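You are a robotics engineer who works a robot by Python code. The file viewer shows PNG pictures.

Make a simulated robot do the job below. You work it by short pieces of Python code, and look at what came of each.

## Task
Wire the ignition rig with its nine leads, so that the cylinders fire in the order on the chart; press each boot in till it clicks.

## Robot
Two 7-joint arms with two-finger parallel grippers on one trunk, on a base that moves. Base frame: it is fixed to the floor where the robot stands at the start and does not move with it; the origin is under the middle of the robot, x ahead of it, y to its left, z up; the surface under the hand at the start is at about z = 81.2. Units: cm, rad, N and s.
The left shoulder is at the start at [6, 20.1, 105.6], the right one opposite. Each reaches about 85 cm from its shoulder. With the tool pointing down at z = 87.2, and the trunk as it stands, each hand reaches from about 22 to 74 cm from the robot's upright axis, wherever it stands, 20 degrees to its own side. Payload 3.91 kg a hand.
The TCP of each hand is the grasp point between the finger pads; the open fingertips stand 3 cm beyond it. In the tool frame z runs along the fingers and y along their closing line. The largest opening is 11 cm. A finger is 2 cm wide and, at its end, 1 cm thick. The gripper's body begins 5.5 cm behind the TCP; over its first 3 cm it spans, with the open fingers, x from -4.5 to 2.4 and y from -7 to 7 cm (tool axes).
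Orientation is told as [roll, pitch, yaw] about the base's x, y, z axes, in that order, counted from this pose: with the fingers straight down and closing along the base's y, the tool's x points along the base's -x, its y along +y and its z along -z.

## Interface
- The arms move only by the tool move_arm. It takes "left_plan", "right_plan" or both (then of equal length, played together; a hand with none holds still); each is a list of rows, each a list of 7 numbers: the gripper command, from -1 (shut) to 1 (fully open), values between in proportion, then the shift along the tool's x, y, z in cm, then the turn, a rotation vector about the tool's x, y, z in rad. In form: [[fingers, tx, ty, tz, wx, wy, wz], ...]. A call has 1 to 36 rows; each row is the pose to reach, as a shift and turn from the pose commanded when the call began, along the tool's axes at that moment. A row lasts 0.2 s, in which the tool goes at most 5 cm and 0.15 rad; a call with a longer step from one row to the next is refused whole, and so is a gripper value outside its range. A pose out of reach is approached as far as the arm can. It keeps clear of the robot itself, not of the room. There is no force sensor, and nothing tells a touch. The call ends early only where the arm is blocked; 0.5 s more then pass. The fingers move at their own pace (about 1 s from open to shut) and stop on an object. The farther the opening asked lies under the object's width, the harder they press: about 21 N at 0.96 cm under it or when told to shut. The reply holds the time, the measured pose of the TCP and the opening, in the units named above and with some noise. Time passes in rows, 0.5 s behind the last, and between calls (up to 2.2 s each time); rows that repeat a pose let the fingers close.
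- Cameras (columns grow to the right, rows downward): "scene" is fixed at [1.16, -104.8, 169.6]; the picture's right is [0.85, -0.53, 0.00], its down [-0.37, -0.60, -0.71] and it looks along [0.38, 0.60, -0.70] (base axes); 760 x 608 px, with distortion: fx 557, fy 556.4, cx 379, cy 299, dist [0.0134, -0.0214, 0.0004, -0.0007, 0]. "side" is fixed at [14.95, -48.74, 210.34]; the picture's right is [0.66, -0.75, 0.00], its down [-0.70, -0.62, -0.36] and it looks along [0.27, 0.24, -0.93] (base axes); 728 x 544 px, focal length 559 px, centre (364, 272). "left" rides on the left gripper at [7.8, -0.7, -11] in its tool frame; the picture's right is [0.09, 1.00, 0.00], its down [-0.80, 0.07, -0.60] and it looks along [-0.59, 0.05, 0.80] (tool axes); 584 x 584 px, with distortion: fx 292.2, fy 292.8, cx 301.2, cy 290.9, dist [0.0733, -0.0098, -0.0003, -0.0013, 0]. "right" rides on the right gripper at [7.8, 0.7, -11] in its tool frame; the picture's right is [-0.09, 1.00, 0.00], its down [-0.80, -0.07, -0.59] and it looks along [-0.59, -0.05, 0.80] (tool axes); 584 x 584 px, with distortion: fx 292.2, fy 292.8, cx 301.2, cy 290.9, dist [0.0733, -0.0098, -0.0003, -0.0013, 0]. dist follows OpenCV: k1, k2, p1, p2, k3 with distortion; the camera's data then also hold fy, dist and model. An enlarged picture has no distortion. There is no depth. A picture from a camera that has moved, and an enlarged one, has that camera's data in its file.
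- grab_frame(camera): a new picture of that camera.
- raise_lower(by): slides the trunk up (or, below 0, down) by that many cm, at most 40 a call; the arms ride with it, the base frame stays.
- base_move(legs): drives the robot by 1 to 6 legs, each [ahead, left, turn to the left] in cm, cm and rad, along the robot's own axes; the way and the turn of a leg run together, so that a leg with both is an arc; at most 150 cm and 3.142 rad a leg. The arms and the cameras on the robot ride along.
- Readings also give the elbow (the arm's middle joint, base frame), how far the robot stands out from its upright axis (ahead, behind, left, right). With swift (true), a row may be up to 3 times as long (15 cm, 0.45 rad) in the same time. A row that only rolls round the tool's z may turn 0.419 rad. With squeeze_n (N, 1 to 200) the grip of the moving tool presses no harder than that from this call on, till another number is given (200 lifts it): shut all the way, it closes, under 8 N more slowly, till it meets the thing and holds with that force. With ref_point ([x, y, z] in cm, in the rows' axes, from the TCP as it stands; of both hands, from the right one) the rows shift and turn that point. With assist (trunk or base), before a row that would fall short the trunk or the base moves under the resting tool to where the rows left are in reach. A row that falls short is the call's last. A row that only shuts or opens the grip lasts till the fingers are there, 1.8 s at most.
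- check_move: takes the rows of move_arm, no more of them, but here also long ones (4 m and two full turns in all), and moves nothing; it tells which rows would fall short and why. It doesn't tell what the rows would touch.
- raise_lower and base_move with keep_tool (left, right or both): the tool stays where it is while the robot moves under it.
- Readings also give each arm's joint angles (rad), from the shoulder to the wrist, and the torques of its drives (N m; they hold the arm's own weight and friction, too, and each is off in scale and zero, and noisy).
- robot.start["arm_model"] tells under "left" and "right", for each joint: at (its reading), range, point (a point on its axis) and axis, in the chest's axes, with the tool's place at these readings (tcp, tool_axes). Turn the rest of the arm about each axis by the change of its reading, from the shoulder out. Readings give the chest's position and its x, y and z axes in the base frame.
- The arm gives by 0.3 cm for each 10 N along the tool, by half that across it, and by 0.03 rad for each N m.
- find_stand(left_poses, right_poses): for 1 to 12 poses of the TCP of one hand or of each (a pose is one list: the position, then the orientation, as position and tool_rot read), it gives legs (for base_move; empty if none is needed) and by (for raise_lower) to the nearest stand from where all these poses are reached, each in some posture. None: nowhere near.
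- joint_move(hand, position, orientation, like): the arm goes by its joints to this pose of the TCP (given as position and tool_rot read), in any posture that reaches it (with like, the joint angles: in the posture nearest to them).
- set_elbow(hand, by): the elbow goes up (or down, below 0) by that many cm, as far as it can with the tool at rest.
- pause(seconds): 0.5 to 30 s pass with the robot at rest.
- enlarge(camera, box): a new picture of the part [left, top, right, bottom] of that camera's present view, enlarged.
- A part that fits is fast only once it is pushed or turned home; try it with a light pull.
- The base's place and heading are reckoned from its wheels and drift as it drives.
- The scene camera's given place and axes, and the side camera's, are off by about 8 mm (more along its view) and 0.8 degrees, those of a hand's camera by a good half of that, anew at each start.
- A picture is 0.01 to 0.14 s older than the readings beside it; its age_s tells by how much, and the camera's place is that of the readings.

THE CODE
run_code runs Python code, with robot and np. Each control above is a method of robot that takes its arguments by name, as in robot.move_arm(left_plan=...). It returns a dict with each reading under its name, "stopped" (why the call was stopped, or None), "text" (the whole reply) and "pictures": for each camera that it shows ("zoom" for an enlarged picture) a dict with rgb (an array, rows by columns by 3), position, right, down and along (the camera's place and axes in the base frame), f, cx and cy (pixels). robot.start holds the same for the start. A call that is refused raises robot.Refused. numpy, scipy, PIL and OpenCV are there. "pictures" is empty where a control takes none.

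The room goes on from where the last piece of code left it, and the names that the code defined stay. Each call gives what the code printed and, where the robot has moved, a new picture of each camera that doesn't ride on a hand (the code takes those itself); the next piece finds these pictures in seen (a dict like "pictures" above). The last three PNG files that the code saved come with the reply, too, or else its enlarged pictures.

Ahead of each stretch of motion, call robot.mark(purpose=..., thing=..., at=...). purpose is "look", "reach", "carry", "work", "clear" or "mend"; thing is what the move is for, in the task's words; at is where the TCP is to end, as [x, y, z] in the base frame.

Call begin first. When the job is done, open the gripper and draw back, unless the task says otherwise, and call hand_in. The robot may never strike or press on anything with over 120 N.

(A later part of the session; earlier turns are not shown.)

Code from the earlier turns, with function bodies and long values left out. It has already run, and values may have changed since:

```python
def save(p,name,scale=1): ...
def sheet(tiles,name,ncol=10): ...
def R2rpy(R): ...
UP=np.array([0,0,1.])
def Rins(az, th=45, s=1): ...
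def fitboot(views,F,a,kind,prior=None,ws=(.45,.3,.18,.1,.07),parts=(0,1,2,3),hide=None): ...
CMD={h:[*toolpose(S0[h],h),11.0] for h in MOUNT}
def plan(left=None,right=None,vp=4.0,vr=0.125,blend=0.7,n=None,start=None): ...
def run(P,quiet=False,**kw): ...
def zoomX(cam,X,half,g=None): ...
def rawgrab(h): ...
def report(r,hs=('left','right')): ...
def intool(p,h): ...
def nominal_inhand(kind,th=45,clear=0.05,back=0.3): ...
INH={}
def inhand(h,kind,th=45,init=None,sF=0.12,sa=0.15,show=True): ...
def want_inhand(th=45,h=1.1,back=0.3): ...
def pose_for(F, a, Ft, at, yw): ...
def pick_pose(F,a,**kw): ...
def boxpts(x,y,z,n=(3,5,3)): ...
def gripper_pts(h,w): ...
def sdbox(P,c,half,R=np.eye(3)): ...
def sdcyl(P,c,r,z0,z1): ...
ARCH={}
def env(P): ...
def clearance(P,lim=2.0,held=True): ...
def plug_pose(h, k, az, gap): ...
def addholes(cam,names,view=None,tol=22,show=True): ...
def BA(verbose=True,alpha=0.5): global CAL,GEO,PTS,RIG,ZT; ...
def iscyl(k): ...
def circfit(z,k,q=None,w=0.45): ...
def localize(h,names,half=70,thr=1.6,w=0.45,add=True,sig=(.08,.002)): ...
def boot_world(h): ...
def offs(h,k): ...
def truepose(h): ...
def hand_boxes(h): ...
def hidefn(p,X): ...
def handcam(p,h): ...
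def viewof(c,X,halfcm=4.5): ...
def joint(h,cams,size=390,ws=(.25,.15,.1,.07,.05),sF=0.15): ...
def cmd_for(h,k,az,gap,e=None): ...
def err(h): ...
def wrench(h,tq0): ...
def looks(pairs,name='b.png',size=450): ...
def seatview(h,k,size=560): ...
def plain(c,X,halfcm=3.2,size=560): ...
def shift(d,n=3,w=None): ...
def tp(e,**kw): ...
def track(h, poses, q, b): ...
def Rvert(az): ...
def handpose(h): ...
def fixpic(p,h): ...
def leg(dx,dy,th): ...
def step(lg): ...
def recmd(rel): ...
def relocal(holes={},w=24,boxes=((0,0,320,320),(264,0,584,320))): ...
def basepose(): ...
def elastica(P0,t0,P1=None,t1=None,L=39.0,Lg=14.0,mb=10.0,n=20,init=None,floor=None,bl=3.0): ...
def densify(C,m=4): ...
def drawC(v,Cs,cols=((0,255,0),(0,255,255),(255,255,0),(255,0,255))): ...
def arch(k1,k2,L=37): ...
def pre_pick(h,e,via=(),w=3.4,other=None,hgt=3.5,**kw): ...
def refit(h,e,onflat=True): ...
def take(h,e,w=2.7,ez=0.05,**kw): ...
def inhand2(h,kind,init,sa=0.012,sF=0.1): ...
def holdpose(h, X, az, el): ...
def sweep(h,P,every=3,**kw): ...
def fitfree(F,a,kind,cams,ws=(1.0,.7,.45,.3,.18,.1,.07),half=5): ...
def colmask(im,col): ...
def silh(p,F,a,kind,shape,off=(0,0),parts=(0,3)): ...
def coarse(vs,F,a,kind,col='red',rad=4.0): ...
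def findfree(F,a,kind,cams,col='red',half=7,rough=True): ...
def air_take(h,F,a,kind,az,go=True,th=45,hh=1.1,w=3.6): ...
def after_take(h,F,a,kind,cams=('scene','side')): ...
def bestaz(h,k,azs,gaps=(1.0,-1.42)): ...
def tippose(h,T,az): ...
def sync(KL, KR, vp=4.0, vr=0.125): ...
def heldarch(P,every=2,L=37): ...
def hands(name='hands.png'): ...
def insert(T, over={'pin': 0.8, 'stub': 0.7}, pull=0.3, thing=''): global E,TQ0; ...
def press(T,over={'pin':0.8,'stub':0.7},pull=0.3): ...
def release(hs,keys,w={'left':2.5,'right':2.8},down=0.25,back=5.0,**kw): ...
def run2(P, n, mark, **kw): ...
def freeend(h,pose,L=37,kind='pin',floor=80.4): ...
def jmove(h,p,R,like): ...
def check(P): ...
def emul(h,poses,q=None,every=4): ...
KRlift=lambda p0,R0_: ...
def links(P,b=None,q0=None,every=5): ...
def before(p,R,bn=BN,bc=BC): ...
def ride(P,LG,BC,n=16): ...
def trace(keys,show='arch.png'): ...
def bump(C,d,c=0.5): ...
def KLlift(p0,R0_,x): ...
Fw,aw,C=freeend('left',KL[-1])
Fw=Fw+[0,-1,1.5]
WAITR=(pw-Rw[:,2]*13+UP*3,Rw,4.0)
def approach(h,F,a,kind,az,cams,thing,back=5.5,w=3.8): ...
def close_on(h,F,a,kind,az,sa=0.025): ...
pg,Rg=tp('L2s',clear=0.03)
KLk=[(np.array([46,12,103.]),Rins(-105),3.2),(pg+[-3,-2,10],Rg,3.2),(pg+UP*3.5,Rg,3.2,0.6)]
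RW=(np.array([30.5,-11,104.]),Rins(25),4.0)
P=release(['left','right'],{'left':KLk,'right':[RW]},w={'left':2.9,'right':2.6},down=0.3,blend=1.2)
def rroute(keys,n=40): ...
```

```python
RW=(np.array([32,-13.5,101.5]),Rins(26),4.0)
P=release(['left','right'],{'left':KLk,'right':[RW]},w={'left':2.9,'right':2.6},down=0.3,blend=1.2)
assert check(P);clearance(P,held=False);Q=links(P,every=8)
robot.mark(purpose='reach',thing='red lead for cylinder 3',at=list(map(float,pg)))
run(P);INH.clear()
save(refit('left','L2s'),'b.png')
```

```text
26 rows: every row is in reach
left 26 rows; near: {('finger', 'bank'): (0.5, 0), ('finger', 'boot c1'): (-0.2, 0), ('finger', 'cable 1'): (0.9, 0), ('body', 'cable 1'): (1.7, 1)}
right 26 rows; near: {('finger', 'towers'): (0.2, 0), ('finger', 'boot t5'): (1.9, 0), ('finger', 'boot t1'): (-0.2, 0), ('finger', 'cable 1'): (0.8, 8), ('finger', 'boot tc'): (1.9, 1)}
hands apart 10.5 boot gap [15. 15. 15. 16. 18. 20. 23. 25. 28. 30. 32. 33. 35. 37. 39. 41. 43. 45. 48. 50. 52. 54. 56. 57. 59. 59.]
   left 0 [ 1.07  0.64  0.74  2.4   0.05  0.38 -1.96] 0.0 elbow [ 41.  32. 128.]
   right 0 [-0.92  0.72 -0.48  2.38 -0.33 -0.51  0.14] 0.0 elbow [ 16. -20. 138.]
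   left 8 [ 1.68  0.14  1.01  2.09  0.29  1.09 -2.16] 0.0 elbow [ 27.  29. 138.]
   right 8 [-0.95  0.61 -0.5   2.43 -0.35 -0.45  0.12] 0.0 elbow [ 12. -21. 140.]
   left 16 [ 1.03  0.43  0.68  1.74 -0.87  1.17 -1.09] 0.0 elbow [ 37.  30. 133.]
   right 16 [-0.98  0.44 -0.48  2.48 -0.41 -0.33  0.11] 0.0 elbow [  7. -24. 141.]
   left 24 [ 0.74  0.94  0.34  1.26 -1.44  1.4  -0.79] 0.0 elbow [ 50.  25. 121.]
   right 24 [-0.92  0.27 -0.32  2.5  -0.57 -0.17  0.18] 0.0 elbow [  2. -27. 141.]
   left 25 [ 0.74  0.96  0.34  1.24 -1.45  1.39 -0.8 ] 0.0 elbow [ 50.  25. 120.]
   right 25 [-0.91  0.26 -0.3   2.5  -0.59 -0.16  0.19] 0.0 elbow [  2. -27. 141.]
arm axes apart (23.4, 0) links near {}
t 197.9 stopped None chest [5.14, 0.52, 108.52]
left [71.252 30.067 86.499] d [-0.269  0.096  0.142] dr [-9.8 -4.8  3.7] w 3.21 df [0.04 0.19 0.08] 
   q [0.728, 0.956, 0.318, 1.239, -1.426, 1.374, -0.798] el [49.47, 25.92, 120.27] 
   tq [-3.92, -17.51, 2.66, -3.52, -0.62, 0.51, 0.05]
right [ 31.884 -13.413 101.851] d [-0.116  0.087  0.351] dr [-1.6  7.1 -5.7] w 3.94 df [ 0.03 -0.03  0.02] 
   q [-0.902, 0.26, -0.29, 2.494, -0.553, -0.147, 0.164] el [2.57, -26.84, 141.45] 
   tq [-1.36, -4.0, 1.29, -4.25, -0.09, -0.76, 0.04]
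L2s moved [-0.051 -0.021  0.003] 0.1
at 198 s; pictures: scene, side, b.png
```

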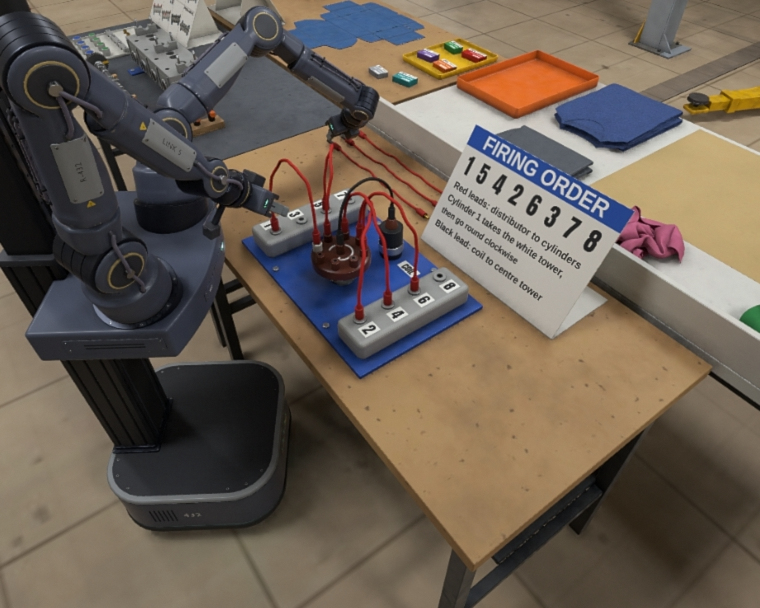

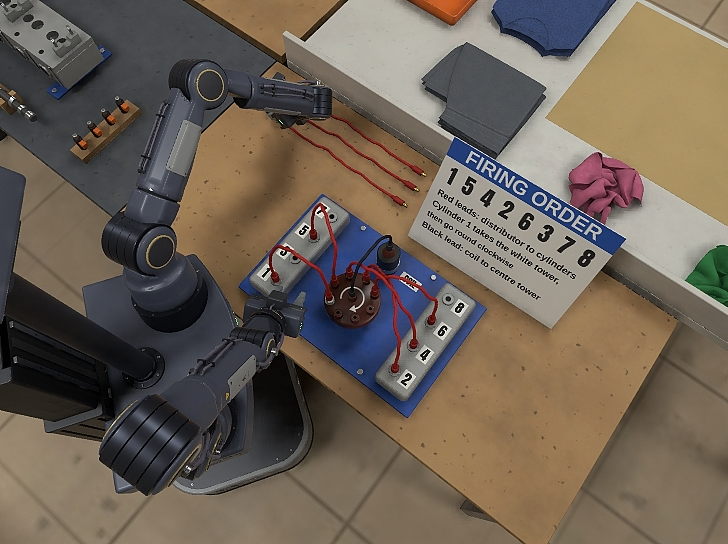

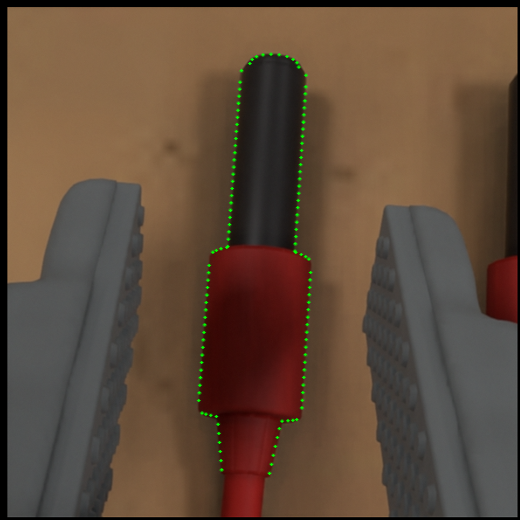

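```python
save(take('left','L2s',w=2.7,ez=0.1),'b.png')
KL=KLlift(*CMD['left'][:2],71)
KR=[(np.array([30.5,-2,103.5]),Rins(45),4.0),(np.array([35.5,8.5,106.]),Rins(55),4.0),WAITR]
P=plan(left=KL,right=KR,blend=1.2,n=30);print(check(P));clearance(P);Q=links(P);sweep('left',P,kind='pin')
```

```text
t 199.8 stopped None chest [5.14, 0.5, 108.53]
left [71.592 29.85  82.827] d [-0.152 -0.005  0.209] dr [-5.9 -3.2  4.3] w 1.64 df [-0.01 -0.06  0.09] 
   q [0.717, 1.049, 0.283, 1.182, -1.447, 1.349, -0.77] el [50.88, 24.91, 117.69] 
   tq [-3.43, -15.91, 1.69, -2.24, 0.06, 0.55, 0.03]
corner z 80.0
left in hand F [ 0.905 -0.     3.725] a [0.708 0.005 0.706] tilt 44.9 off-axis 0.05 along 0.05
30 rows: every row is in reach
True
left 30 rows; near: {('finger', 'table'): (0.6, 0), ('held', 'table'): (1.4, 0)}
right 30 rows; near: {('finger', 'cable 1'): (1.3, 9)}
hands apart 27.0 boot gap []
   left 0 [ 0.72  1.03  0.29  1.2  -1.44  1.35 -0.77] 0.0 elbow [ 51.  25. 118.]
   right 0 [-0.89  0.27 -0.27  2.5  -0.57 -0.16  0.17] 0.0 elbow [  2. -27. 141.]
   left 5 [ 0.79  0.8   0.4   1.28 -1.29  1.35 -0.94] 0.0 elbow [ 47.  27. 125.]
   right 5 [-0.89  0.3  -0.09  2.46 -0.62 -0.11  0.24] 0.0 elbow [  3. -27. 141.]
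   left 10 [ 0.94  0.61  0.56  1.23 -1.01  1.37 -1.23] 0.0 elbow [ 42.  30. 129.]
   right 10 [-0.84  0.37  0.12  2.36 -0.67 -0.05  0.29] 0.0 elbow [  6. -26. 141.]
   left 15 [ 1.1   0.49  0.69  1.09 -0.73  1.5  -1.5 ] 0.0 elbow [ 38.  32. 131.]
   right 15 [-0.79  0.48  0.3   2.21 -0.68  0.05  0.28] 0.0 elbow [  9. -26. 140.]
   left 20 [ 1.34  0.38  0.77  1.03 -0.47  1.62 -1.8 ] 0.0 elbow [ 34.  33. 134.]
   right 20 [-0.76  0.62  0.42  2.01 -0.68  0.2   0.23] 0.0 elbow [ 14. -24. 139.]
   left 25 [ 1.54  0.27  0.77  1.05 -0.27  1.72 -2.1 ] 0.0 elbow [ 30.  32. 136.]
   right 25 [-0.78  0.77  0.49  1.75 -0.66  0.41  0.15] 0.0 elbow [ 18. -22. 137.]
   left 29 [ 1.64  0.21  0.72  1.07 -0.17  1.78 -2.31] 0.0 elbow [ 28.  30. 137.]
   right 29 [-0.8   0.86  0.5   1.57 -0.65  0.56  0.09] 0.0 elbow [ 20. -20. 135.]
arm axes apart (17.5, 19) links near {}
0 free end [73.7 -9.1 79.7] [ 0.05 -0.87  0.48] {}
3 free end [73.5 -9.4 80. ] [ 0.05 -0.96  0.29] {}
6 free end [73.2 -8.5 80.3] [ 0.05 -1.    0.03] {}
9 free end [72.7 -6.1 80.7] [ 0.05 -0.96 -0.26] {}
12 free end [72.  -2.  81.2] [ 0.04 -0.82 -0.56] {}
15 free end [70.   4.6 81.5] [ 0.02 -0.56 -0.83] {}
18 free end [66.  13.8 81.8] [-0.   -0.23 -0.97] {}
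21 free end [61.6 18.1 84.4] [-0.01 -0.14 -0.99] {}
24 free end [56.6 19.6 86.9] [-0.02 -0.15 -0.99] {}
27 free end [51.3 21.  88.6] [-0.03 -0.15 -0.99] {}
29 free end [49.3 21.6 89.2] [-0.04 -0.15 -0.99] {}
at 200 s; pictures: scene, side, b.png
```

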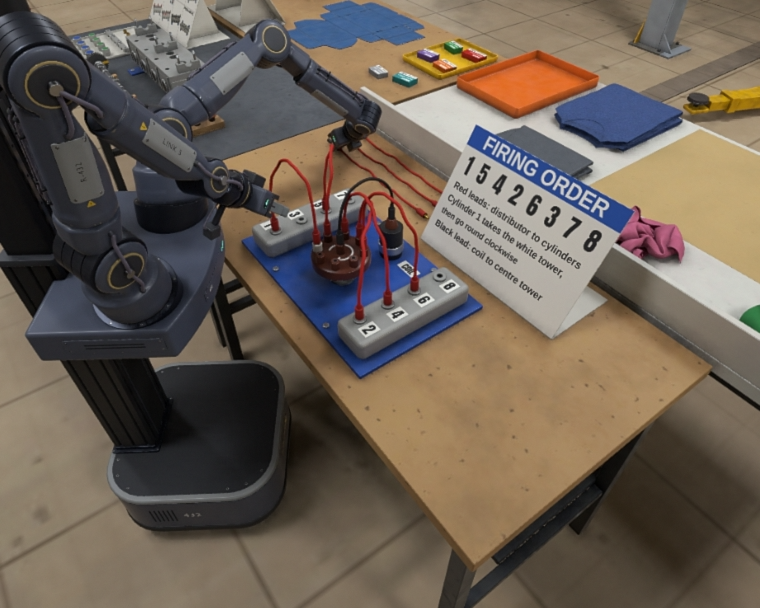

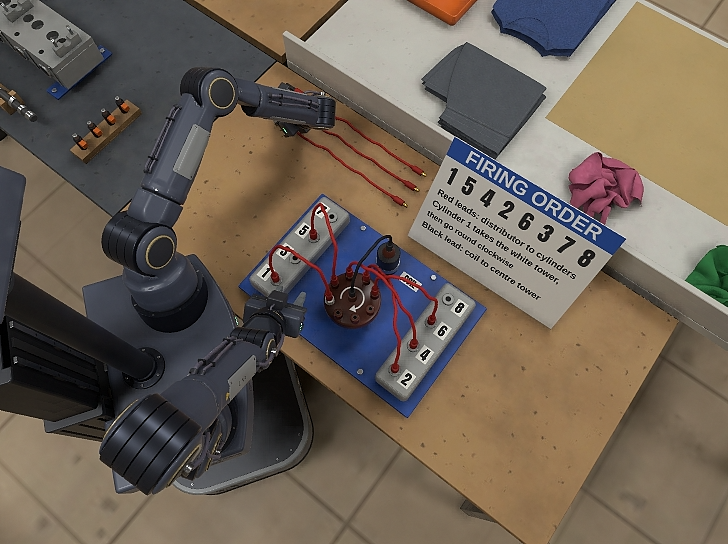

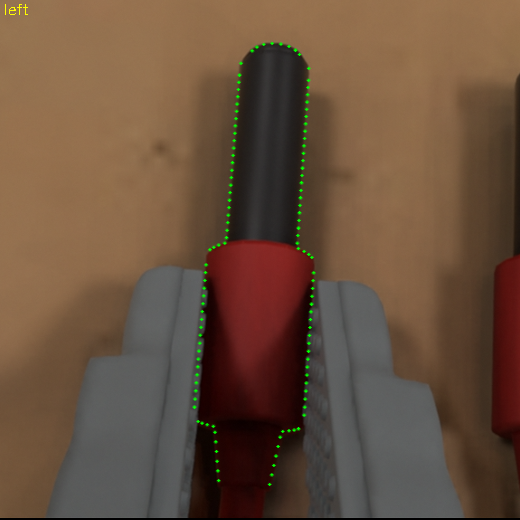

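```python
KR=[(np.array([30.0,-2,103.5]),Rins(45),4.0),(np.array([35.5,8.5,106.]),Rins(55),4.0),WAITR]
P=plan(left=KL,right=KR,blend=1.2,n=30);assert check(P);clearance(P)
robot.mark(purpose='carry',thing='red lead for cylinder 3',at=list(map(float,P['left'][-1][0])))
run(P)
```

```text
30 rows: every row is in reach
left 30 rows; near: {('finger', 'table'): (0.6, 0), ('held', 'table'): (1.4, 0)}
right 30 rows; near: {('finger', 'cable 1'): (1.7, 9)}
hands apart 27.0 boot gap []
t 206.4 stopped None chest [4.96, 0.81, 108.49]
left [ 54.224  41.049 118.686] d [-0.302  0.145  0.076] dr [-8.2  6.3  2.9] w 1.64 df [-0.21  0.    0.13] 
   q [1.728, 0.229, 0.848, 1.059, -0.208, 1.792, -2.278] el [28.18, 31.57, 137.0] 
   tq [-0.43, -13.09, 2.39, -5.79, 0.29, 0.2, 0.03]
right [ 43.567  13.612 107.553] d [-0.055  0.058  0.072] dr [-3.2  0.9  0.3] w 3.94 df [-0.02 -0.03 -0.11] 
   q [-0.801, 0.869, 0.511, 1.56, -0.656, 0.565, 0.091] el [20.89, -20.25, 135.41] 
   tq [-2.49, -15.45, 2.99, -4.99, -0.15, -0.65, 0.06]
at 207 s; pictures: scene, side
```

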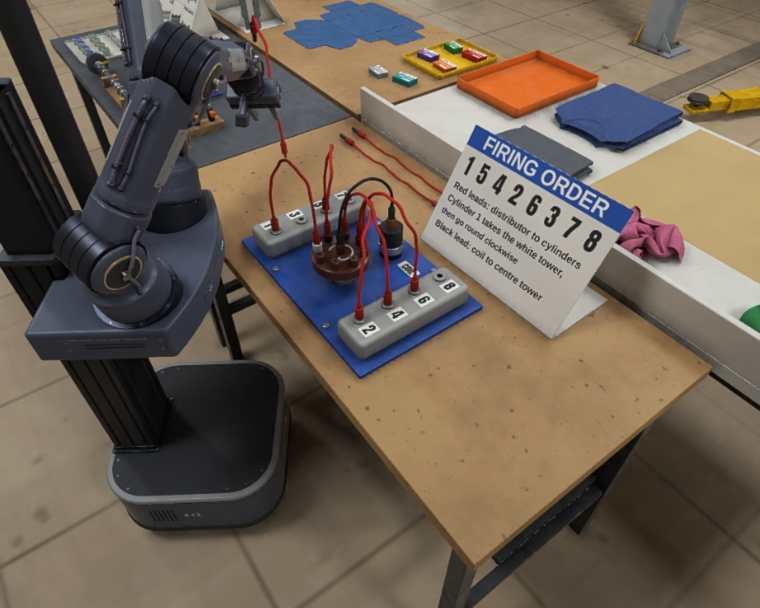

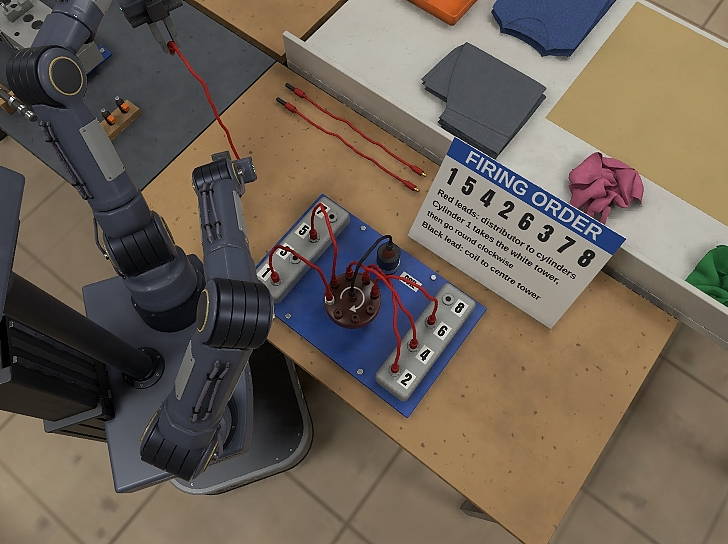

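```python
F,a,tl=findfree(Fw,aw,'pin',['right','scene']);sheet(tl,'b.png',2)
pg,Rg=pose_for(F,a,*want_inhand(h=1.0),Rins(42)[:,1])
P=plan(right=[(pg-Rg[:,2]*5.5,Rg,3.8),(pg,Rg,2.8)],vp=3.2);clearance(P,held=False);links(P)
```

```text
coarse res [0.04 0.04]
free boot [49.433 20.521 91.142] [-0.026 -0.15  -0.988]
right 7 rows; near: {}
   right 0 [-0.84  0.88  0.46  1.57 -0.68  0.52  0.15] 0.0 elbow [ 20. -19. 135.]
   right 5 [-1.16  1.17  0.08  1.42 -0.81  0.29  0.58] 0.0 elbow [ 22.  -7. 131.]
   right 6 [-1.16  1.2   0.08  1.39 -0.81  0.29  0.58] 0.0 elbow [ 22.  -6. 130.]
arm axes apart (16.3, 4) links near {}
at 208 s; pictures: b.png
```

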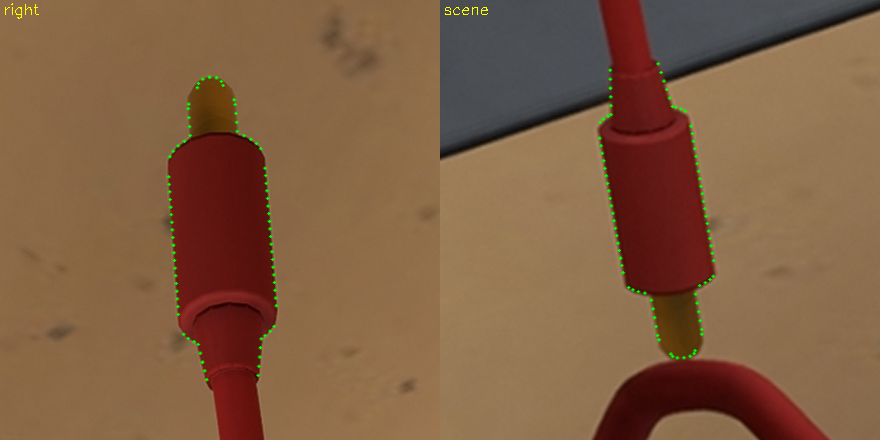

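```python
F1,a1,F2,a2=approach('right',F,a,'pin',42,['scene'],'pin boot of the lead for cylinder 3')
```

```text
4 rows: every row is in reach
right 4 rows; near: {}
t 209.3 stopped None chest [4.95, 0.85, 108.49]
right [45.266 17.885 98.857] d [-0.129  0.107  0.093] dr [ 3.2  2.2 -3.8] w 3.85 df [-0.11  0.08  0.01] 
   q [-1.169, 1.042, 0.091, 1.522, -0.78, 0.316, 0.578] el [19.39, -8.51, 133.41] 
   tq [-1.7, -17.84, 1.24, -5.16, -0.2, -0.51, 0.02]
own [49.097 20.507 91.251] [-0.028 -0.146 -0.989]
all [49.223 20.598 91.147] [-0.037 -0.154 -0.987]
at 209 s; pictures: scene, side, b.png
```

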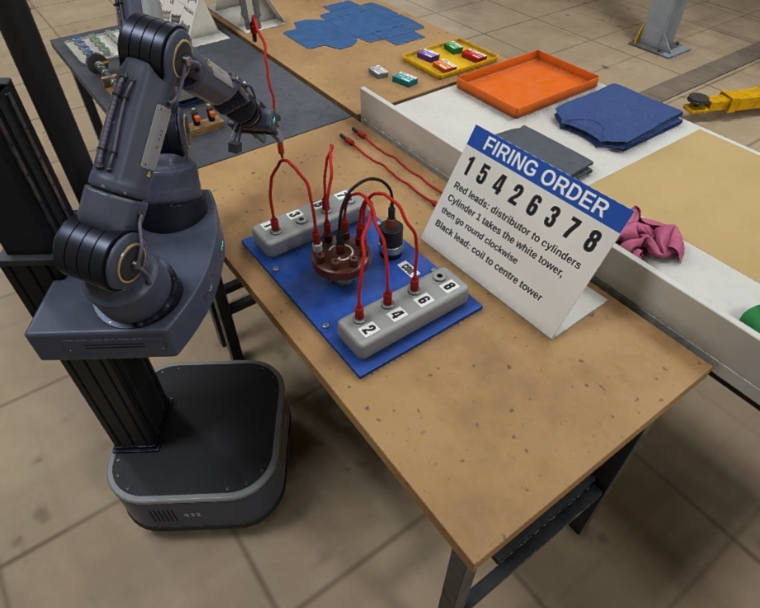

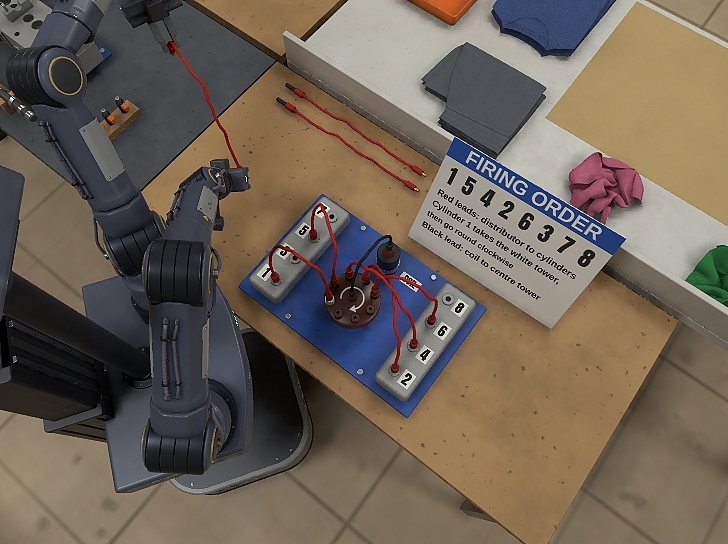

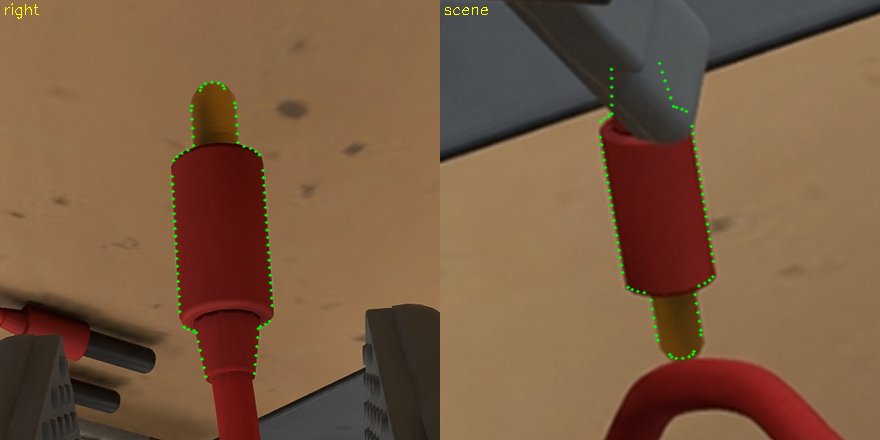

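```python
a0=a2
v=viewof('right',F1-a1,4.5);F1b,a1b=fitboot([v],F1,a1,'pin',lambda F_,a_:np.r_[(a_-a0)/0.03],ws=(.5,.3,.2,.12,.08));print(F1b,a1b)
if np.linalg.norm(F1b-F1)<0.45:
    close_on('right',(F1+F1b)/2+[.04,.04,-.04],a1b,'pin',42)
```

```text
[49.099 20.509 91.249] [-0.032 -0.15  -0.988]
right 6 rows; near: {}
t 211.3 stopped None chest [4.96, 0.86, 108.49]
right [47.814 19.675 94.457] d [-0.206 -0.022  0.019] dr [-1.4  8.7  1.4] w 1.47 df [-0.1  -0.18 -0.21] 
   q [-1.15, 1.196, 0.091, 1.388, -0.784, 0.302, 0.546] el [22.51, -6.6, 130.06] 
   tq [-2.22, -18.98, 1.48, -5.12, -0.23, -0.49, 0.0]
right in hand F [0.818 0.007 3.502] a [ 0.701 -0.     0.713] tilt 45.5 off-axis -0.09 along 0.03
at 211 s; pictures: scene, side, b.png
```

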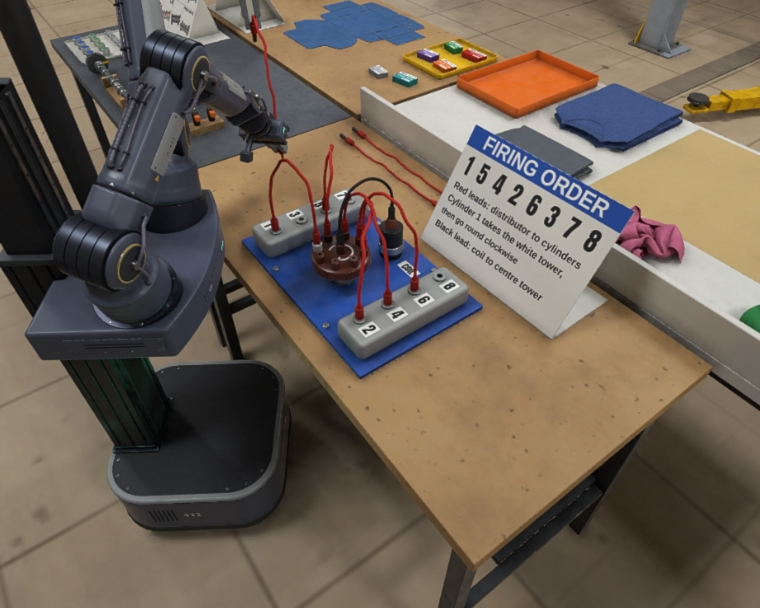

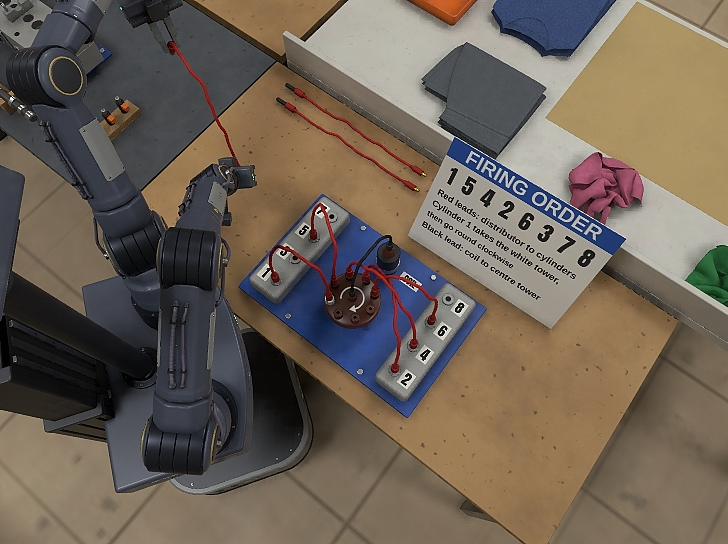

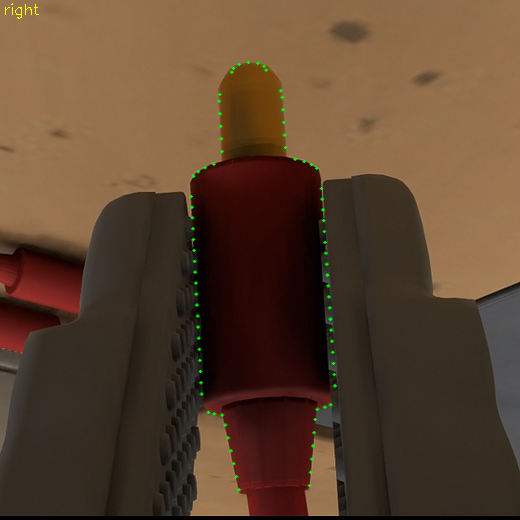

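```python
trace(['1','5','2','b'])
bestaz('right','t3',[-20,-10,-5,0,5,10,15,20,30])
bestaz('left','c3',[-110,-100,-95,-90,-85,-80,-70])
for k in ARCH: print(k,ARCH[k][::10].round(1).tolist())
```

```text
1 moved [0.1 0.2 0.3] top [ 38.8  -9.9 107.6]
5 moved [0.7 0.5 1. ] top [ 49.3  -8.8 107.1]
2 moved [0. 0. 0.] top [ 46.2 -30.2 104.4]
b moved [0.1 0.1 0.1] top [ 50.9 -20.  104.5]
-20 {'finger/boot t6': 1.0, 'finger/boot tc': 1.1, 'finger/cable 6': 1.6, 'finger/cable b': 1.6, 'body/cable 1': 0.9, 'body/boot t1': 1.5, 'body/cable b': 2.2}
-10 {'finger/boot t6': 1.4, 'finger/boot tc': 1.4, 'finger/cable 6': 1.9, 'finger/cable b': 1.9, 'body/cable 1': 2.1, 'body/boot t1': 2.5}
-5 {'finger/boot t6': 1.6, 'finger/boot tc': 1.5, 'finger/cable 6': 2.1, 'finger/cable b': 2.0}
0 {'finger/boot t6': 1.8, 'finger/boot tc': 1.5, 'finger/cable 6': 2.3, 'finger/cable b': 2.0}
5 {'finger/boot t6': 1.9, 'finger/boot tc': 1.5, 'finger/cable 6': 2.4, 'finger/cable b': 2.1}
10 {'finger/boot t6': 2.0, 'finger/boot tc': 1.6, 'finger/cable b': 2.2, 'body/cable 2': 2.2}
15 {'finger/boot t6': 2.1, 'finger/boot tc': 1.7, 'finger/cable b': 2.3, 'body/cable 2': 1.8}
20 {'finger/boot t6': 2.2, 'finger/boot tc': 1.8, 'finger/cable b': 2.4, 'body/cable 2': 1.2}
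30 {'finger/boot t6': 2.3, 'finger/boot tc': 1.8, 'body/cable 2': 0.2, 'body/cable 4': 2.3}
-110 {'body/cable 5': 1.4}
-100 {}
-95 {}
-90 {}
-85 {}
-80 {'body/cable 1': 2.3}
-70 {'body/cable 1': 1.2}
2 [[49.2, -20.0, 94.4], [49.1, -21.4, 98.4], [48.3, -23.8, 102.3], [47.5, -28.0, 104.2], [44.8, -31.5, 104.2], [41.8, -34.5, 102.2], [39.9, -37.1, 99.6], [38.6, -38.3, 95.7], [38.1, -38.3, 90.8]]
6 [[47.9, -23.8, 94.4], [48.0, -23.9, 98.8], [47.8, -25.5, 104.0], [48.8, -28.5, 107.0], [50.1, -33.0, 106.8], [51.2, -35.7, 103.2], [52.1, -36.9, 100.5], [52.2, -37.2, 95.2], [52.1, -37.4, 90.8]]
4 [[47.4, -16.4, 94.9], [47.6, -17.8, 99.4], [47.3, -20.3, 102.6], [47.3, -24.3, 105.0], [46.8, -29.1, 105.2], [45.7, -32.8, 103.3], [45.7, -35.3, 100.6], [45.3, -37.0, 96.1], [45.1, -37.8, 91.3]]
b [[44.0, -20.4, 95.5], [44.5, -20.3, 98.3], [46.4, -19.9, 102.1], [48.1, -19.9, 103.6], [50.2, -20.1, 104.5], [53.9, -19.7, 103.7], [56.1, -19.5, 101.8], [57.5, -19.8, 99.3], [58.0, -19.4, 96.1]]
5 [[43.7, -15.2, 94.4], [44.1, -15.2, 99.1], [45.9, -14.4, 103.7], [47.5, -11.7, 106.0], [49.9, -7.9, 107.0], [51.3, -3.8, 103.5], [50.7, -2.9, 99.5], [50.3, -2.3, 95.6], [49.9, -2.4, 90.8]]
1 [[40.1, -16.9, 94.4], [40.1, -16.4, 99.1], [40.5, -15.0, 102.0], [39.4, -12.8, 106.9], [38.7, -7.9, 107.0], [38.1, -4.9, 104.3], [36.7, -2.8, 99.1], [36.2, -2.5, 95.3], [35.9, -3.3, 90.8]]
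at 211 s; pictures: arch.png
```

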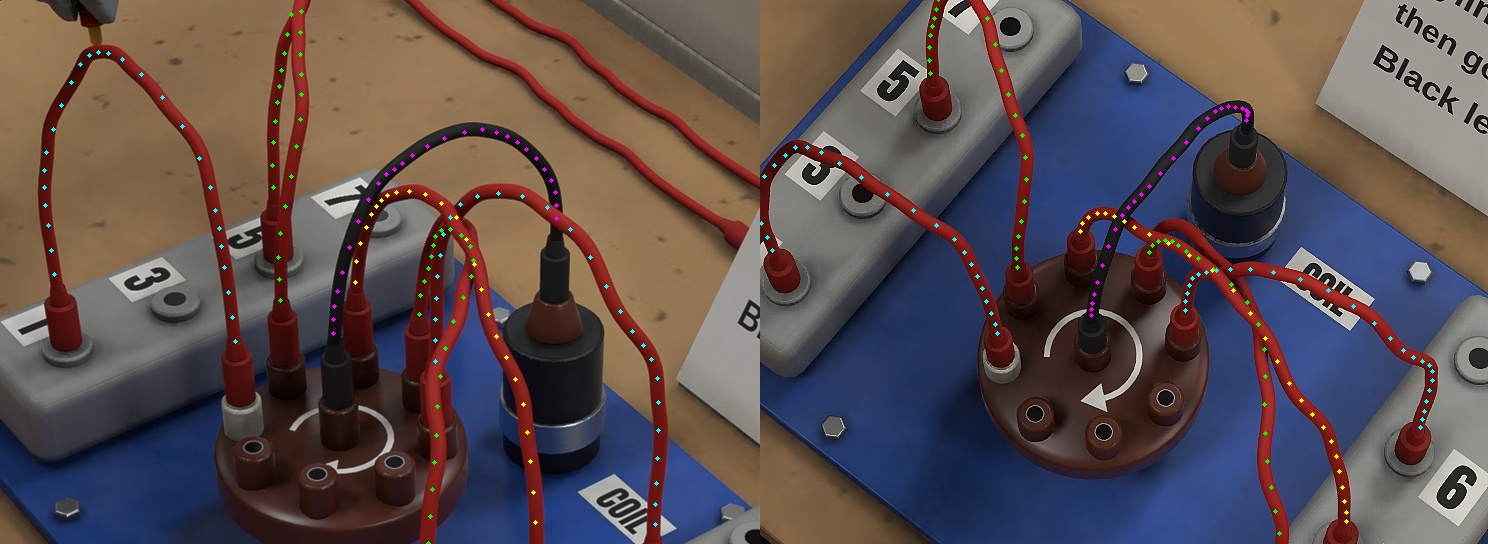

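```python
AZ={'left':-88,'right':3}
R_=lambda T,az,s=1:(*tippose('right',T,az),0,s);L_=lambda T,az,s=1:(*tippose('left',T,az),0,s)
KR=[R_([48,15,99],38),R_([45.5,2,108],27),R_([44,-12,109],14),R_([43.6,-23.5,104.5],4),R_([44.2,-25.5,97],3,.8),(*plug_pose('right','t3',3,0.9),0,.45)]
KL=[L_([52,35,110],-101),L_([48,23,108],-95),L_([44.5,10,104],-90),L_([43,0,99],-88),L_([42.9,-2.7,93.5],-88,.8),(*plug_pose('left','c3',-88,1.0),0,.45)]
P=plan(**sync(KL,KR),blend=1.0);print(check(P));clearance(P);Q=links(P,every=3);heldarch(P)
```

```text
23 rows: every row is in reach
True
left 23 rows; near: {('held', 'bank'): (1.5, 22)}
right 23 rows; near: {('finger', 'boot t6'): (1.8, 22), ('held', 'towers'): (0.9, 22)}
hands apart 19.1 boot gap [29. 28. 27. 25. 24. 23. 23. 22. 21. 21. 21. 22. 22. 23. 23. 23. 23. 23. 23. 23. 23. 23. 23.]
   left 0 [ 1.71  0.23  0.83  1.07 -0.17  1.81 -2.27] 0.0 elbow [ 28.  32. 137.]
   right 0 [-1.15  1.16  0.07  1.43 -0.79  0.27  0.57] 0.0 elbow [ 22.  -7. 131.]
   left 3 [ 1.76  0.32  0.83  1.07  0.05  1.94 -2.22] 0.0 elbow [ 28.  34. 135.]
   right 3 [-1.12  0.98  0.06  1.58 -0.77  0.21  0.6 ] 0.0 elbow [ 19. -11. 135.]
   left 6 [ 1.93  0.21  0.91  1.35  0.27  1.85 -2.21] 0.0 elbow [ 26.  32. 137.]
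   right 6 [-1.04  0.74  0.08  1.75 -0.74  0.25  0.6 ] 0.0 elbow [ 15. -17. 139.]
   left 9 [ 1.9  -0.1   0.77  1.74  0.51  1.69 -2.32] 0.0 elbow [ 25.  22. 141.]
   right 9 [-0.9   0.47  0.11  1.88 -0.68  0.37  0.54] 0.0 elbow [  8. -24. 141.]
   left 12 [ 1.83 -0.36  0.79  2.08  0.73  1.51 -2.33] 0.0 elbow [ 22.  14. 142.]
   right 12 [-0.76  0.29  0.06  2.01 -0.65  0.38  0.49] 0.0 elbow [  3. -28. 141.]
   left 15 [ 1.76 -0.43  1.04  2.31  0.96  1.22 -2.28] 0.0 elbow [ 21.  12. 142.]
   right 15 [-0.62  0.25 -0.08  2.12 -0.72  0.24  0.47] 0.0 elbow [  2. -29. 141.]
   left 18 [ 2.15 -0.34  1.63  2.4   1.16  0.92 -2.42] 0.0 elbow [ 26.  14. 142.]
   right 18 [-0.84  0.46 -0.55  2.19 -0.9  -0.13  0.65] 0.0 elbow [  8. -25. 141.]
   left 21 [ 2.25 -0.97  1.62  2.44  1.56  1.46 -2.78] 8.2 elbow [ 28.  -5. 134.]
   right 21 [-0.89  0.68 -0.7   2.21 -0.76 -0.39  0.57] 0.0 elbow [ 15. -21. 139.]
   left 22 [ 2.25 -1.07  1.6   2.45  1.6   1.56 -2.8 ] 9.3 elbow [ 28.  -8. 132.]
   right 22 [-0.89  0.71 -0.71  2.21 -0.74 -0.41  0.56] 0.0 elbow [ 15. -20. 138.]
arm axes apart (16.8, 0) links near {}
[(0, 121, {}), (2, 122, {}), (4, 124, {}), (6, 125, {}), (8, 126, {}), (10, 126, {}), (12, 125, {}), (14, 122, {}), (16, 118, {}), (18, 114, {}), (20, 110, {}), (22, 108, {}), (22, 108, {})]
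at 211 s; pictures: scene, side
```

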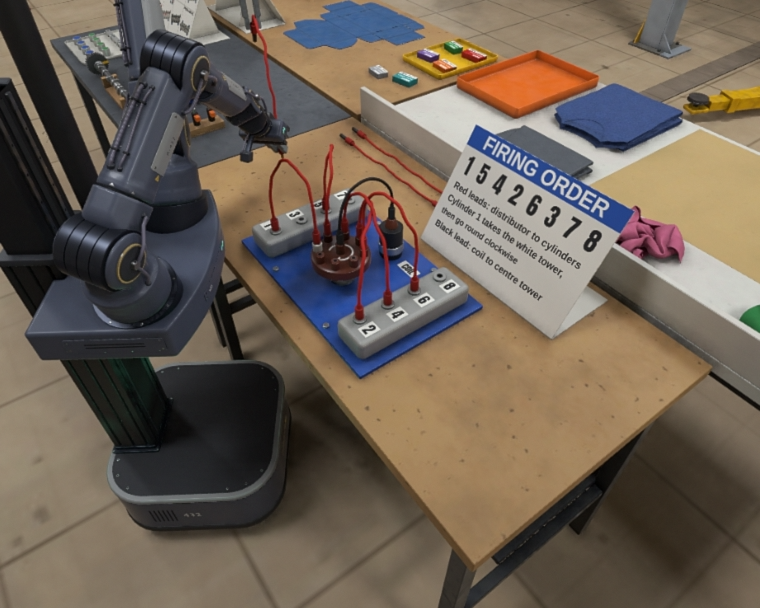

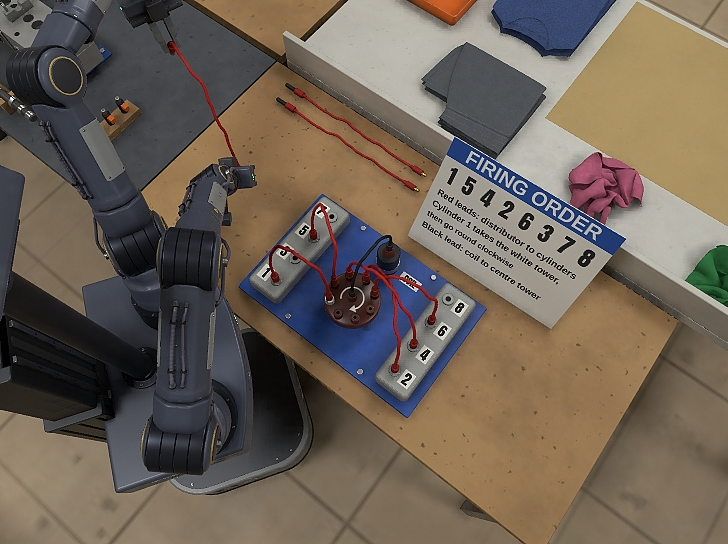

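```python
for azf in (-88,-100):
  for KLt in [[L_([55,35,106],-108),L_([53,23,100],-110),L_([48,10,97],-106),L_([44.0,0.5,95],azf),L_([42.9,-2.7,92.5],azf,.8),(*plug_pose('left','c3',azf,1.0),0,.45)]]:
    P=plan(**sync(KLt,KR),blend=1.0);clearance(P);Q=links({'left':P['left']},every=2)
print([j['range'] for j in robot.start['arm_model']['left']['joints']] if 'joints' in robot.start['arm_model']['left'] else robot.start['arm_model']['left'])
```

```text
left 23 rows; near: {('held', 'bank'): (1.5, 22)}
right 23 rows; near: {('finger', 'boot t6'): (1.8, 22), ('held', 'towers'): (0.9, 22)}
hands apart 19.1 boot gap [29. 27. 26. 24. 23. 22. 22. 22. 22. 23. 23. 24. 24. 24. 25. 25. 24. 24. 23. 23. 23. 23. 23.]
   left 0 [ 1.7   0.25  0.84  1.06 -0.19  1.81 -2.27] 0.0 elbow [ 28.  32. 136.]
   left 2 [ 1.64  0.36  0.8   1.03 -0.09  1.9  -2.25] 0.0 elbow [ 30.  35. 134.]
   left 4 [ 1.62  0.45  0.81  1.05  0.01  1.94 -2.22] 0.0 elbow [ 31.  37. 132.]
   left 6 [ 1.65  0.44  0.85  1.24  0.06  1.82 -2.2 ] 0.0 elbow [ 31.  36. 132.]
   left 8 [ 1.65  0.37  0.89  1.48  0.11  1.63 -2.19] 0.0 elbow [ 30.  35. 134.]
   left 10 [ 1.65  0.29  0.92  1.72  0.18  1.43 -2.16] 0.0 elbow [ 29.  33. 136.]
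   left 12 [ 1.63  0.18  0.97  1.96  0.31  1.21 -2.13] 0.0 elbow [ 28.  30. 137.]
   left 14 [ 1.62  0.06  1.04  2.19  0.53  0.96 -2.11] 0.0 elbow [ 26.  27. 139.]
   left 16 [ 1.55  0.04  1.11  2.36  0.71  0.7  -2.08] 0.0 elbow [ 26.  26. 140.]
   left 18 [ 1.42  0.2   1.11  2.41  0.63  0.45 -1.96] 0.0 elbow [ 29.  30. 137.]
   left 20 [ 1.3   0.35  1.01  2.43  0.53  0.3  -1.93] 0.0 elbow [ 33.  32. 134.]
   left 22 [ 1.26  0.43  0.95  2.43  0.5   0.24 -1.95] 0.0 elbow [ 35.  33. 133.]
arm axes apart (3.0, 22) links near {}
left 23 rows; near: {('held', 'bank'): (1.5, 22)}
right 23 rows; near: {('finger', 'boot t6'): (1.8, 22), ('held', 'towers'): (0.9, 22)}
hands apart 19.1 boot gap [29. 27. 26. 24. 23. 22. 22. 22. 22. 23. 23. 24. 24. 24. 25. 25. 24. 24. 23. 23. 23. 23. 23.]
   left 0 [ 1.7   0.25  0.84  1.06 -0.19  1.81 -2.27] 0.0 elbow [ 28.  32. 136.]
   left 2 [ 1.64  0.36  0.8   1.03 -0.09  1.9  -2.25] 0.0 elbow [ 30.  35. 134.]
   left 4 [ 1.62  0.45  0.81  1.05  0.01  1.94 -2.22] 0.0 elbow [ 31.  37. 132.]
   left 6 [ 1.65  0.44  0.85  1.24  0.06  1.82 -2.2 ] 0.0 elbow [ 31.  36. 132.]
   left 8 [ 1.65  0.37  0.89  1.48  0.11  1.63 -2.19] 0.0 elbow [ 30.  35. 134.]
   left 10 [ 1.65  0.29  0.92  1.72  0.18  1.43 -2.16] 0.0 elbow [ 29.  33. 136.]
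   left 12 [ 1.62  0.2   0.97  1.95  0.29  1.22 -2.13] 0.0 elbow [ 28.  31. 137.]
   left 14 [ 1.56  0.14  1.03  2.13  0.4   1.   -2.07] 0.0 elbow [ 28.  29. 138.]
   left 16 [ 1.44  0.19  1.07  2.25  0.43  0.77 -1.96] 0.0 elbow [ 29.  30. 137.]
   left 18 [ 1.31  0.3   1.03  2.3   0.36  0.6  -1.87] 0.0 elbow [ 32.  31. 135.]
   left 20 [ 1.22  0.41  0.94  2.32  0.28  0.49 -1.85] 0.0 elbow [ 35.  32. 133.]
   left 22 [ 1.19  0.46  0.89  2.32  0.24  0.44 -1.85] 0.0 elbow [ 36.  33. 132.]
arm axes apart (5.8, 22) links near {}
{'at': [-0.26354, 0.07941, 0.02164, 1.54828, -0.33737, 1.61338, 0.28763], 'range': [[-2.25147, 2.25147], [-1.46608, 2.05949], [-2.56563, 2.56563], [0.03491, 2.6529], [-2.86234, 2.86234], [-2.00713, 2.00713], [-3.00197, 3.00197]], 'point': [[5.88, 14.62, -15.09], [5.86, 20.14, 0.03], [6.63, 23.4, 9.6], [8.41, 31.03, 31.93], [17.97, 28.2, 32.37], [38.3, 22.19, 33.31], [38.31, 22.19, 26.31]], 'axis': [[-0.0012, 0.3429, 0.9394], [0.261, 0.9069, -0.3307], [-0.0753, -0.3224, -0.9436], [0.2818, 0.9008, -0.3303], [-0.958, 0.2834, -0.0443], [0.2837, 0.9589, 0.0005], [-0.0017, 0.0, 1.0]], 'slides': [False, False, False, False, False, False, False], 'tcp': [38.33, 22.19, 12.81], 'tool_axes': [[-1.0, 0.0, -0.0017], [0.0, 1.0, 0.0], [0.0017, 0.0, -1.0]]}
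at 211 s; pictures: none, as the robot has not moved
```

```python
AZ={'left':-102,'right':3}
KL=[L_([56,35,105],-110),L_([55,23,98],-116),L_([49.5,10,95],-114),L_([44.3,0.5,93.5],-106),L_([42.9,-2.7,91.5],-102,.8),(*plug_pose('left','c3',-102,1.0),0,.45)]
KR=[R_([48.5,15,98],38),R_([46,2,107.5],27),R_([44,-12,108.5],14),R_([43.6,-23.5,104],4),R_([44.2,-25.5,97],3,.8),(*plug_pose('right','t3',3,0.9),0,.45)]
P=plan(**sync(KL,KR),blend=1.0,n=25);print(check(P));clearance(P);Q=links(P,every=3);heldarch(P)
```

```text
25 rows: every row is in reach
True
left 25 rows; near: {('held', 'bank'): (1.5, 24)}
right 25 rows; near: {('finger', 'boot t6'): (1.8, 24), ('held', 'towers'): (0.9, 24)}
hands apart 19.1 boot gap [29. 27. 26. 25. 24. 23. 22. 22. 22. 23. 24. 24. 25. 25. 25. 25. 25. 25. 24. 24. 23. 23. 23. 23. 23.]
   left 0 [ 1.7   0.25  0.83  1.06 -0.19  1.8  -2.27] 0.0 elbow [ 28.  32. 136.]
   right 0 [-1.15  1.17  0.07  1.42 -0.79  0.27  0.57] 0.0 elbow [ 22.  -7. 131.]
   left 3 [ 1.59  0.42  0.78  1.   -0.07  1.93 -2.25] 0.0 elbow [ 31.  36. 133.]
   right 3 [-1.12  1.01  0.05  1.56 -0.78  0.21  0.6 ] 0.0 elbow [ 20. -10. 134.]
   left 6 [ 1.56  0.51  0.79  1.11  0.01  1.89 -2.23] 0.0 elbow [ 33.  37. 130.]
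   right 6 [-1.06  0.81  0.06  1.71 -0.75  0.21  0.61] 0.0 elbow [ 16. -15. 138.]
   left 9 [ 1.51  0.47  0.82  1.4   0.03  1.66 -2.2 ] 0.0 elbow [ 33.  36. 131.]
   right 9 [-0.94  0.56  0.1   1.84 -0.7   0.33  0.56] 0.0 elbow [ 11. -22. 140.]
   left 12 [ 1.48  0.39  0.87  1.72  0.1   1.38 -2.13] 0.0 elbow [ 32.  34. 133.]
   right 12 [-0.82  0.36  0.07  1.97 -0.67  0.37  0.52] 0.0 elbow [  5. -26. 141.]
   left 15 [ 1.41  0.3   0.93  2.01  0.22  1.06 -2.04] 0.0 elbow [ 31.  32. 135.]
   right 15 [-0.69  0.25 -0.02  2.08 -0.69  0.31  0.48] 0.0 elbow [  2. -28. 141.]
   left 18 [ 1.31  0.29  0.98  2.22  0.32  0.74 -1.93] 0.0 elbow [ 32.  31. 136.]
   right 18 [-0.66  0.31 -0.25  2.16 -0.85  0.09  0.57] 0.0 elbow [  4. -28. 141.]
   left 21 [ 1.2   0.39  0.93  2.29  0.29  0.55 -1.87] 0.0 elbow [ 35.  32. 134.]
   right 21 [-0.88  0.56 -0.65  2.2  -0.84 -0.25  0.61] 0.0 elbow [ 11. -23. 140.]
   left 24 [ 1.16  0.46  0.87  2.3   0.24  0.47 -1.87] 0.0 elbow [ 37.  32. 132.]
   right 24 [-0.89  0.7  -0.71  2.21 -0.74 -0.41  0.56] 0.0 elbow [ 15. -20. 138.]
arm axes apart (16.8, 0) links near {}
[(0, 120, {}), (2, 120, {}), (4, 120, {}), (6, 121, {}), (8, 121, {}), (10, 121, {}), (12, 121, {}), (14, 120, {}), (16, 118, {}), (18, 115, {}), (20, 112, {}), (22, 110, {}), (24, 108, {}), (24, 108, {})]
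at 211 s; pictures: scene, side
```

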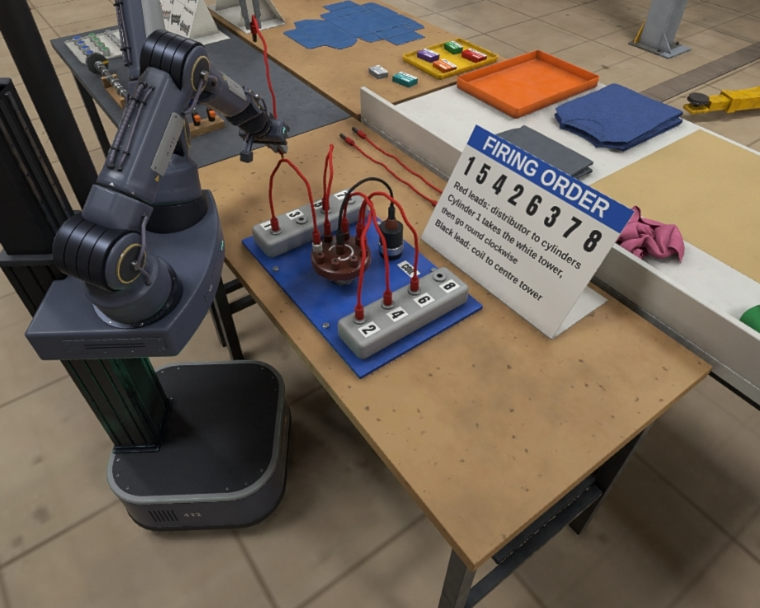

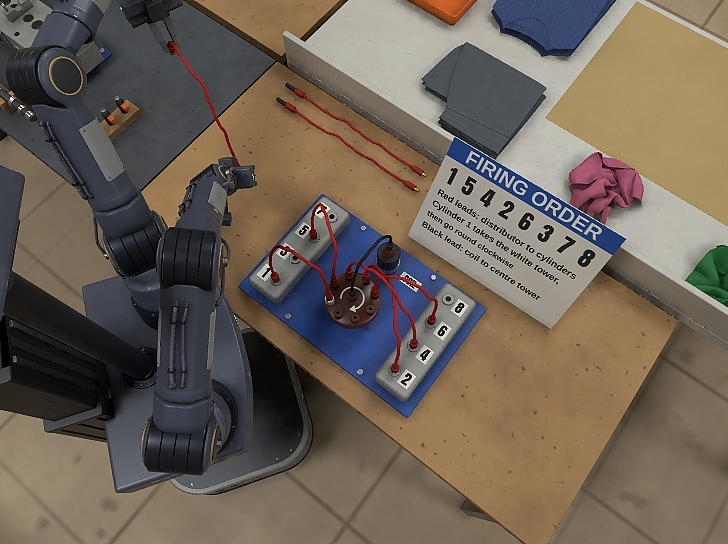

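```python
robot.mark(purpose='carry',thing='red lead for cylinder 3',at=list(map(float,P['right'][-1][0])))
run(P)
```

```text
t 216.7 stopped None chest [4.96, 0.51, 108.53]
left [43.171 -0.998 95.121] d [-0.118 -0.06   0.223] dr [-10.   -5.5   5. ] w 1.63 df [ 0.02  0.2  -0.06] 
   q [1.23, 0.473, 0.934, 2.307, 0.199, 0.471, -1.841] el [36.14, 33.6, 131.68] 
   tq [-1.71, -9.36, 3.53, -1.5, 0.39, 0.37, 0.03]
right [ 42.301 -25.641  96.234] d [-0.162  0.011  0.212] dr [-1.5  4.6 -1.4] w 1.46 df [-0.16 -0.09 -0.17] 
   q [-0.916, 0.703, -0.716, 2.215, -0.742, -0.396, 0.579] el [15.29, -20.02, 138.7] 
   tq [-3.14, -10.42, -0.23, -3.24, 0.37, -0.61, 0.02]
at 217 s; pictures: scene, side
```

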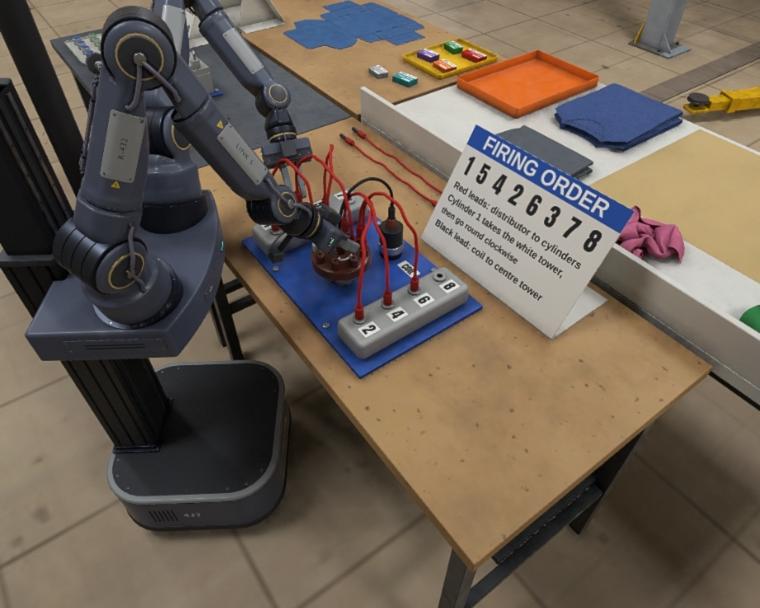

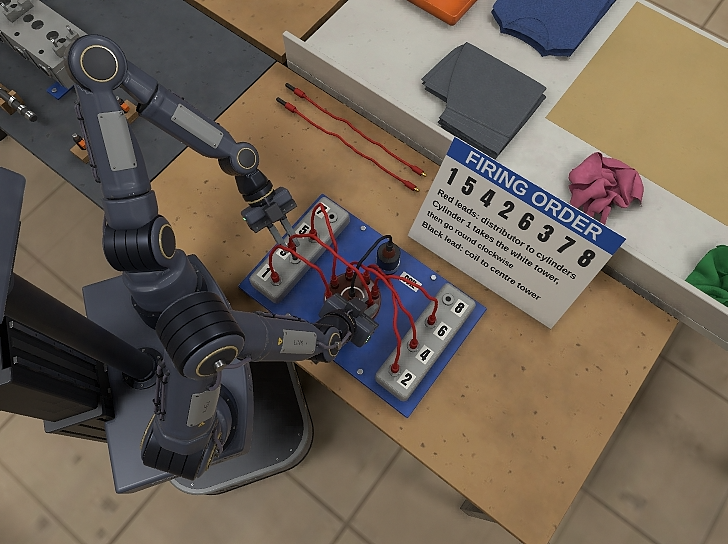

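```python
hands()
tl=localize('left',['c3','c7','t8','t7'],add=False,sig=(.12,.002))
tl+=localize('right',['t3','t7','t8','c8'],add=False,sig=(.12,.002))
sheet(tl,'a.png',4)
t2=joint('left',['right','scene'])+joint('right',['left','scene'])
offs('left','c3');offs('right','t3');sheet(t2,'b.png',3)
```

```text
left localized: shift [-0.014 -0.117 -0.082] rot [-1.5 -2.6  0.9] res {'c3': 0.006, 't8': 0.521, 't7': 0.133}
right localized: shift [-0.025 -0.057 -0.008] rot [-1.7  2.  -1. ] res {'t3': 0.003, 't7': 0.004, 't8': 0.002, 'c8': 0.005}
left joint: dF [0.019 0.006 0.046] in hand [0.879 0.017 3.686] [0.728 0.008 0.685] tilt 43.3
right joint: dF [ 0.081  0.002 -0.035] in hand [0.784 0.005 3.583] [ 0.707 -0.001  0.707] tilt 45.0
left c3 tip-hole [-0.028 -0.131  1.202] axis [ 0.015  0.02  -1.   ]
right t3 tip-hole [-0.147 -0.054  1.057] axis [-0.015 -0.002 -1.   ]
at 217 s; pictures: hands.png, a.png, b.png
```

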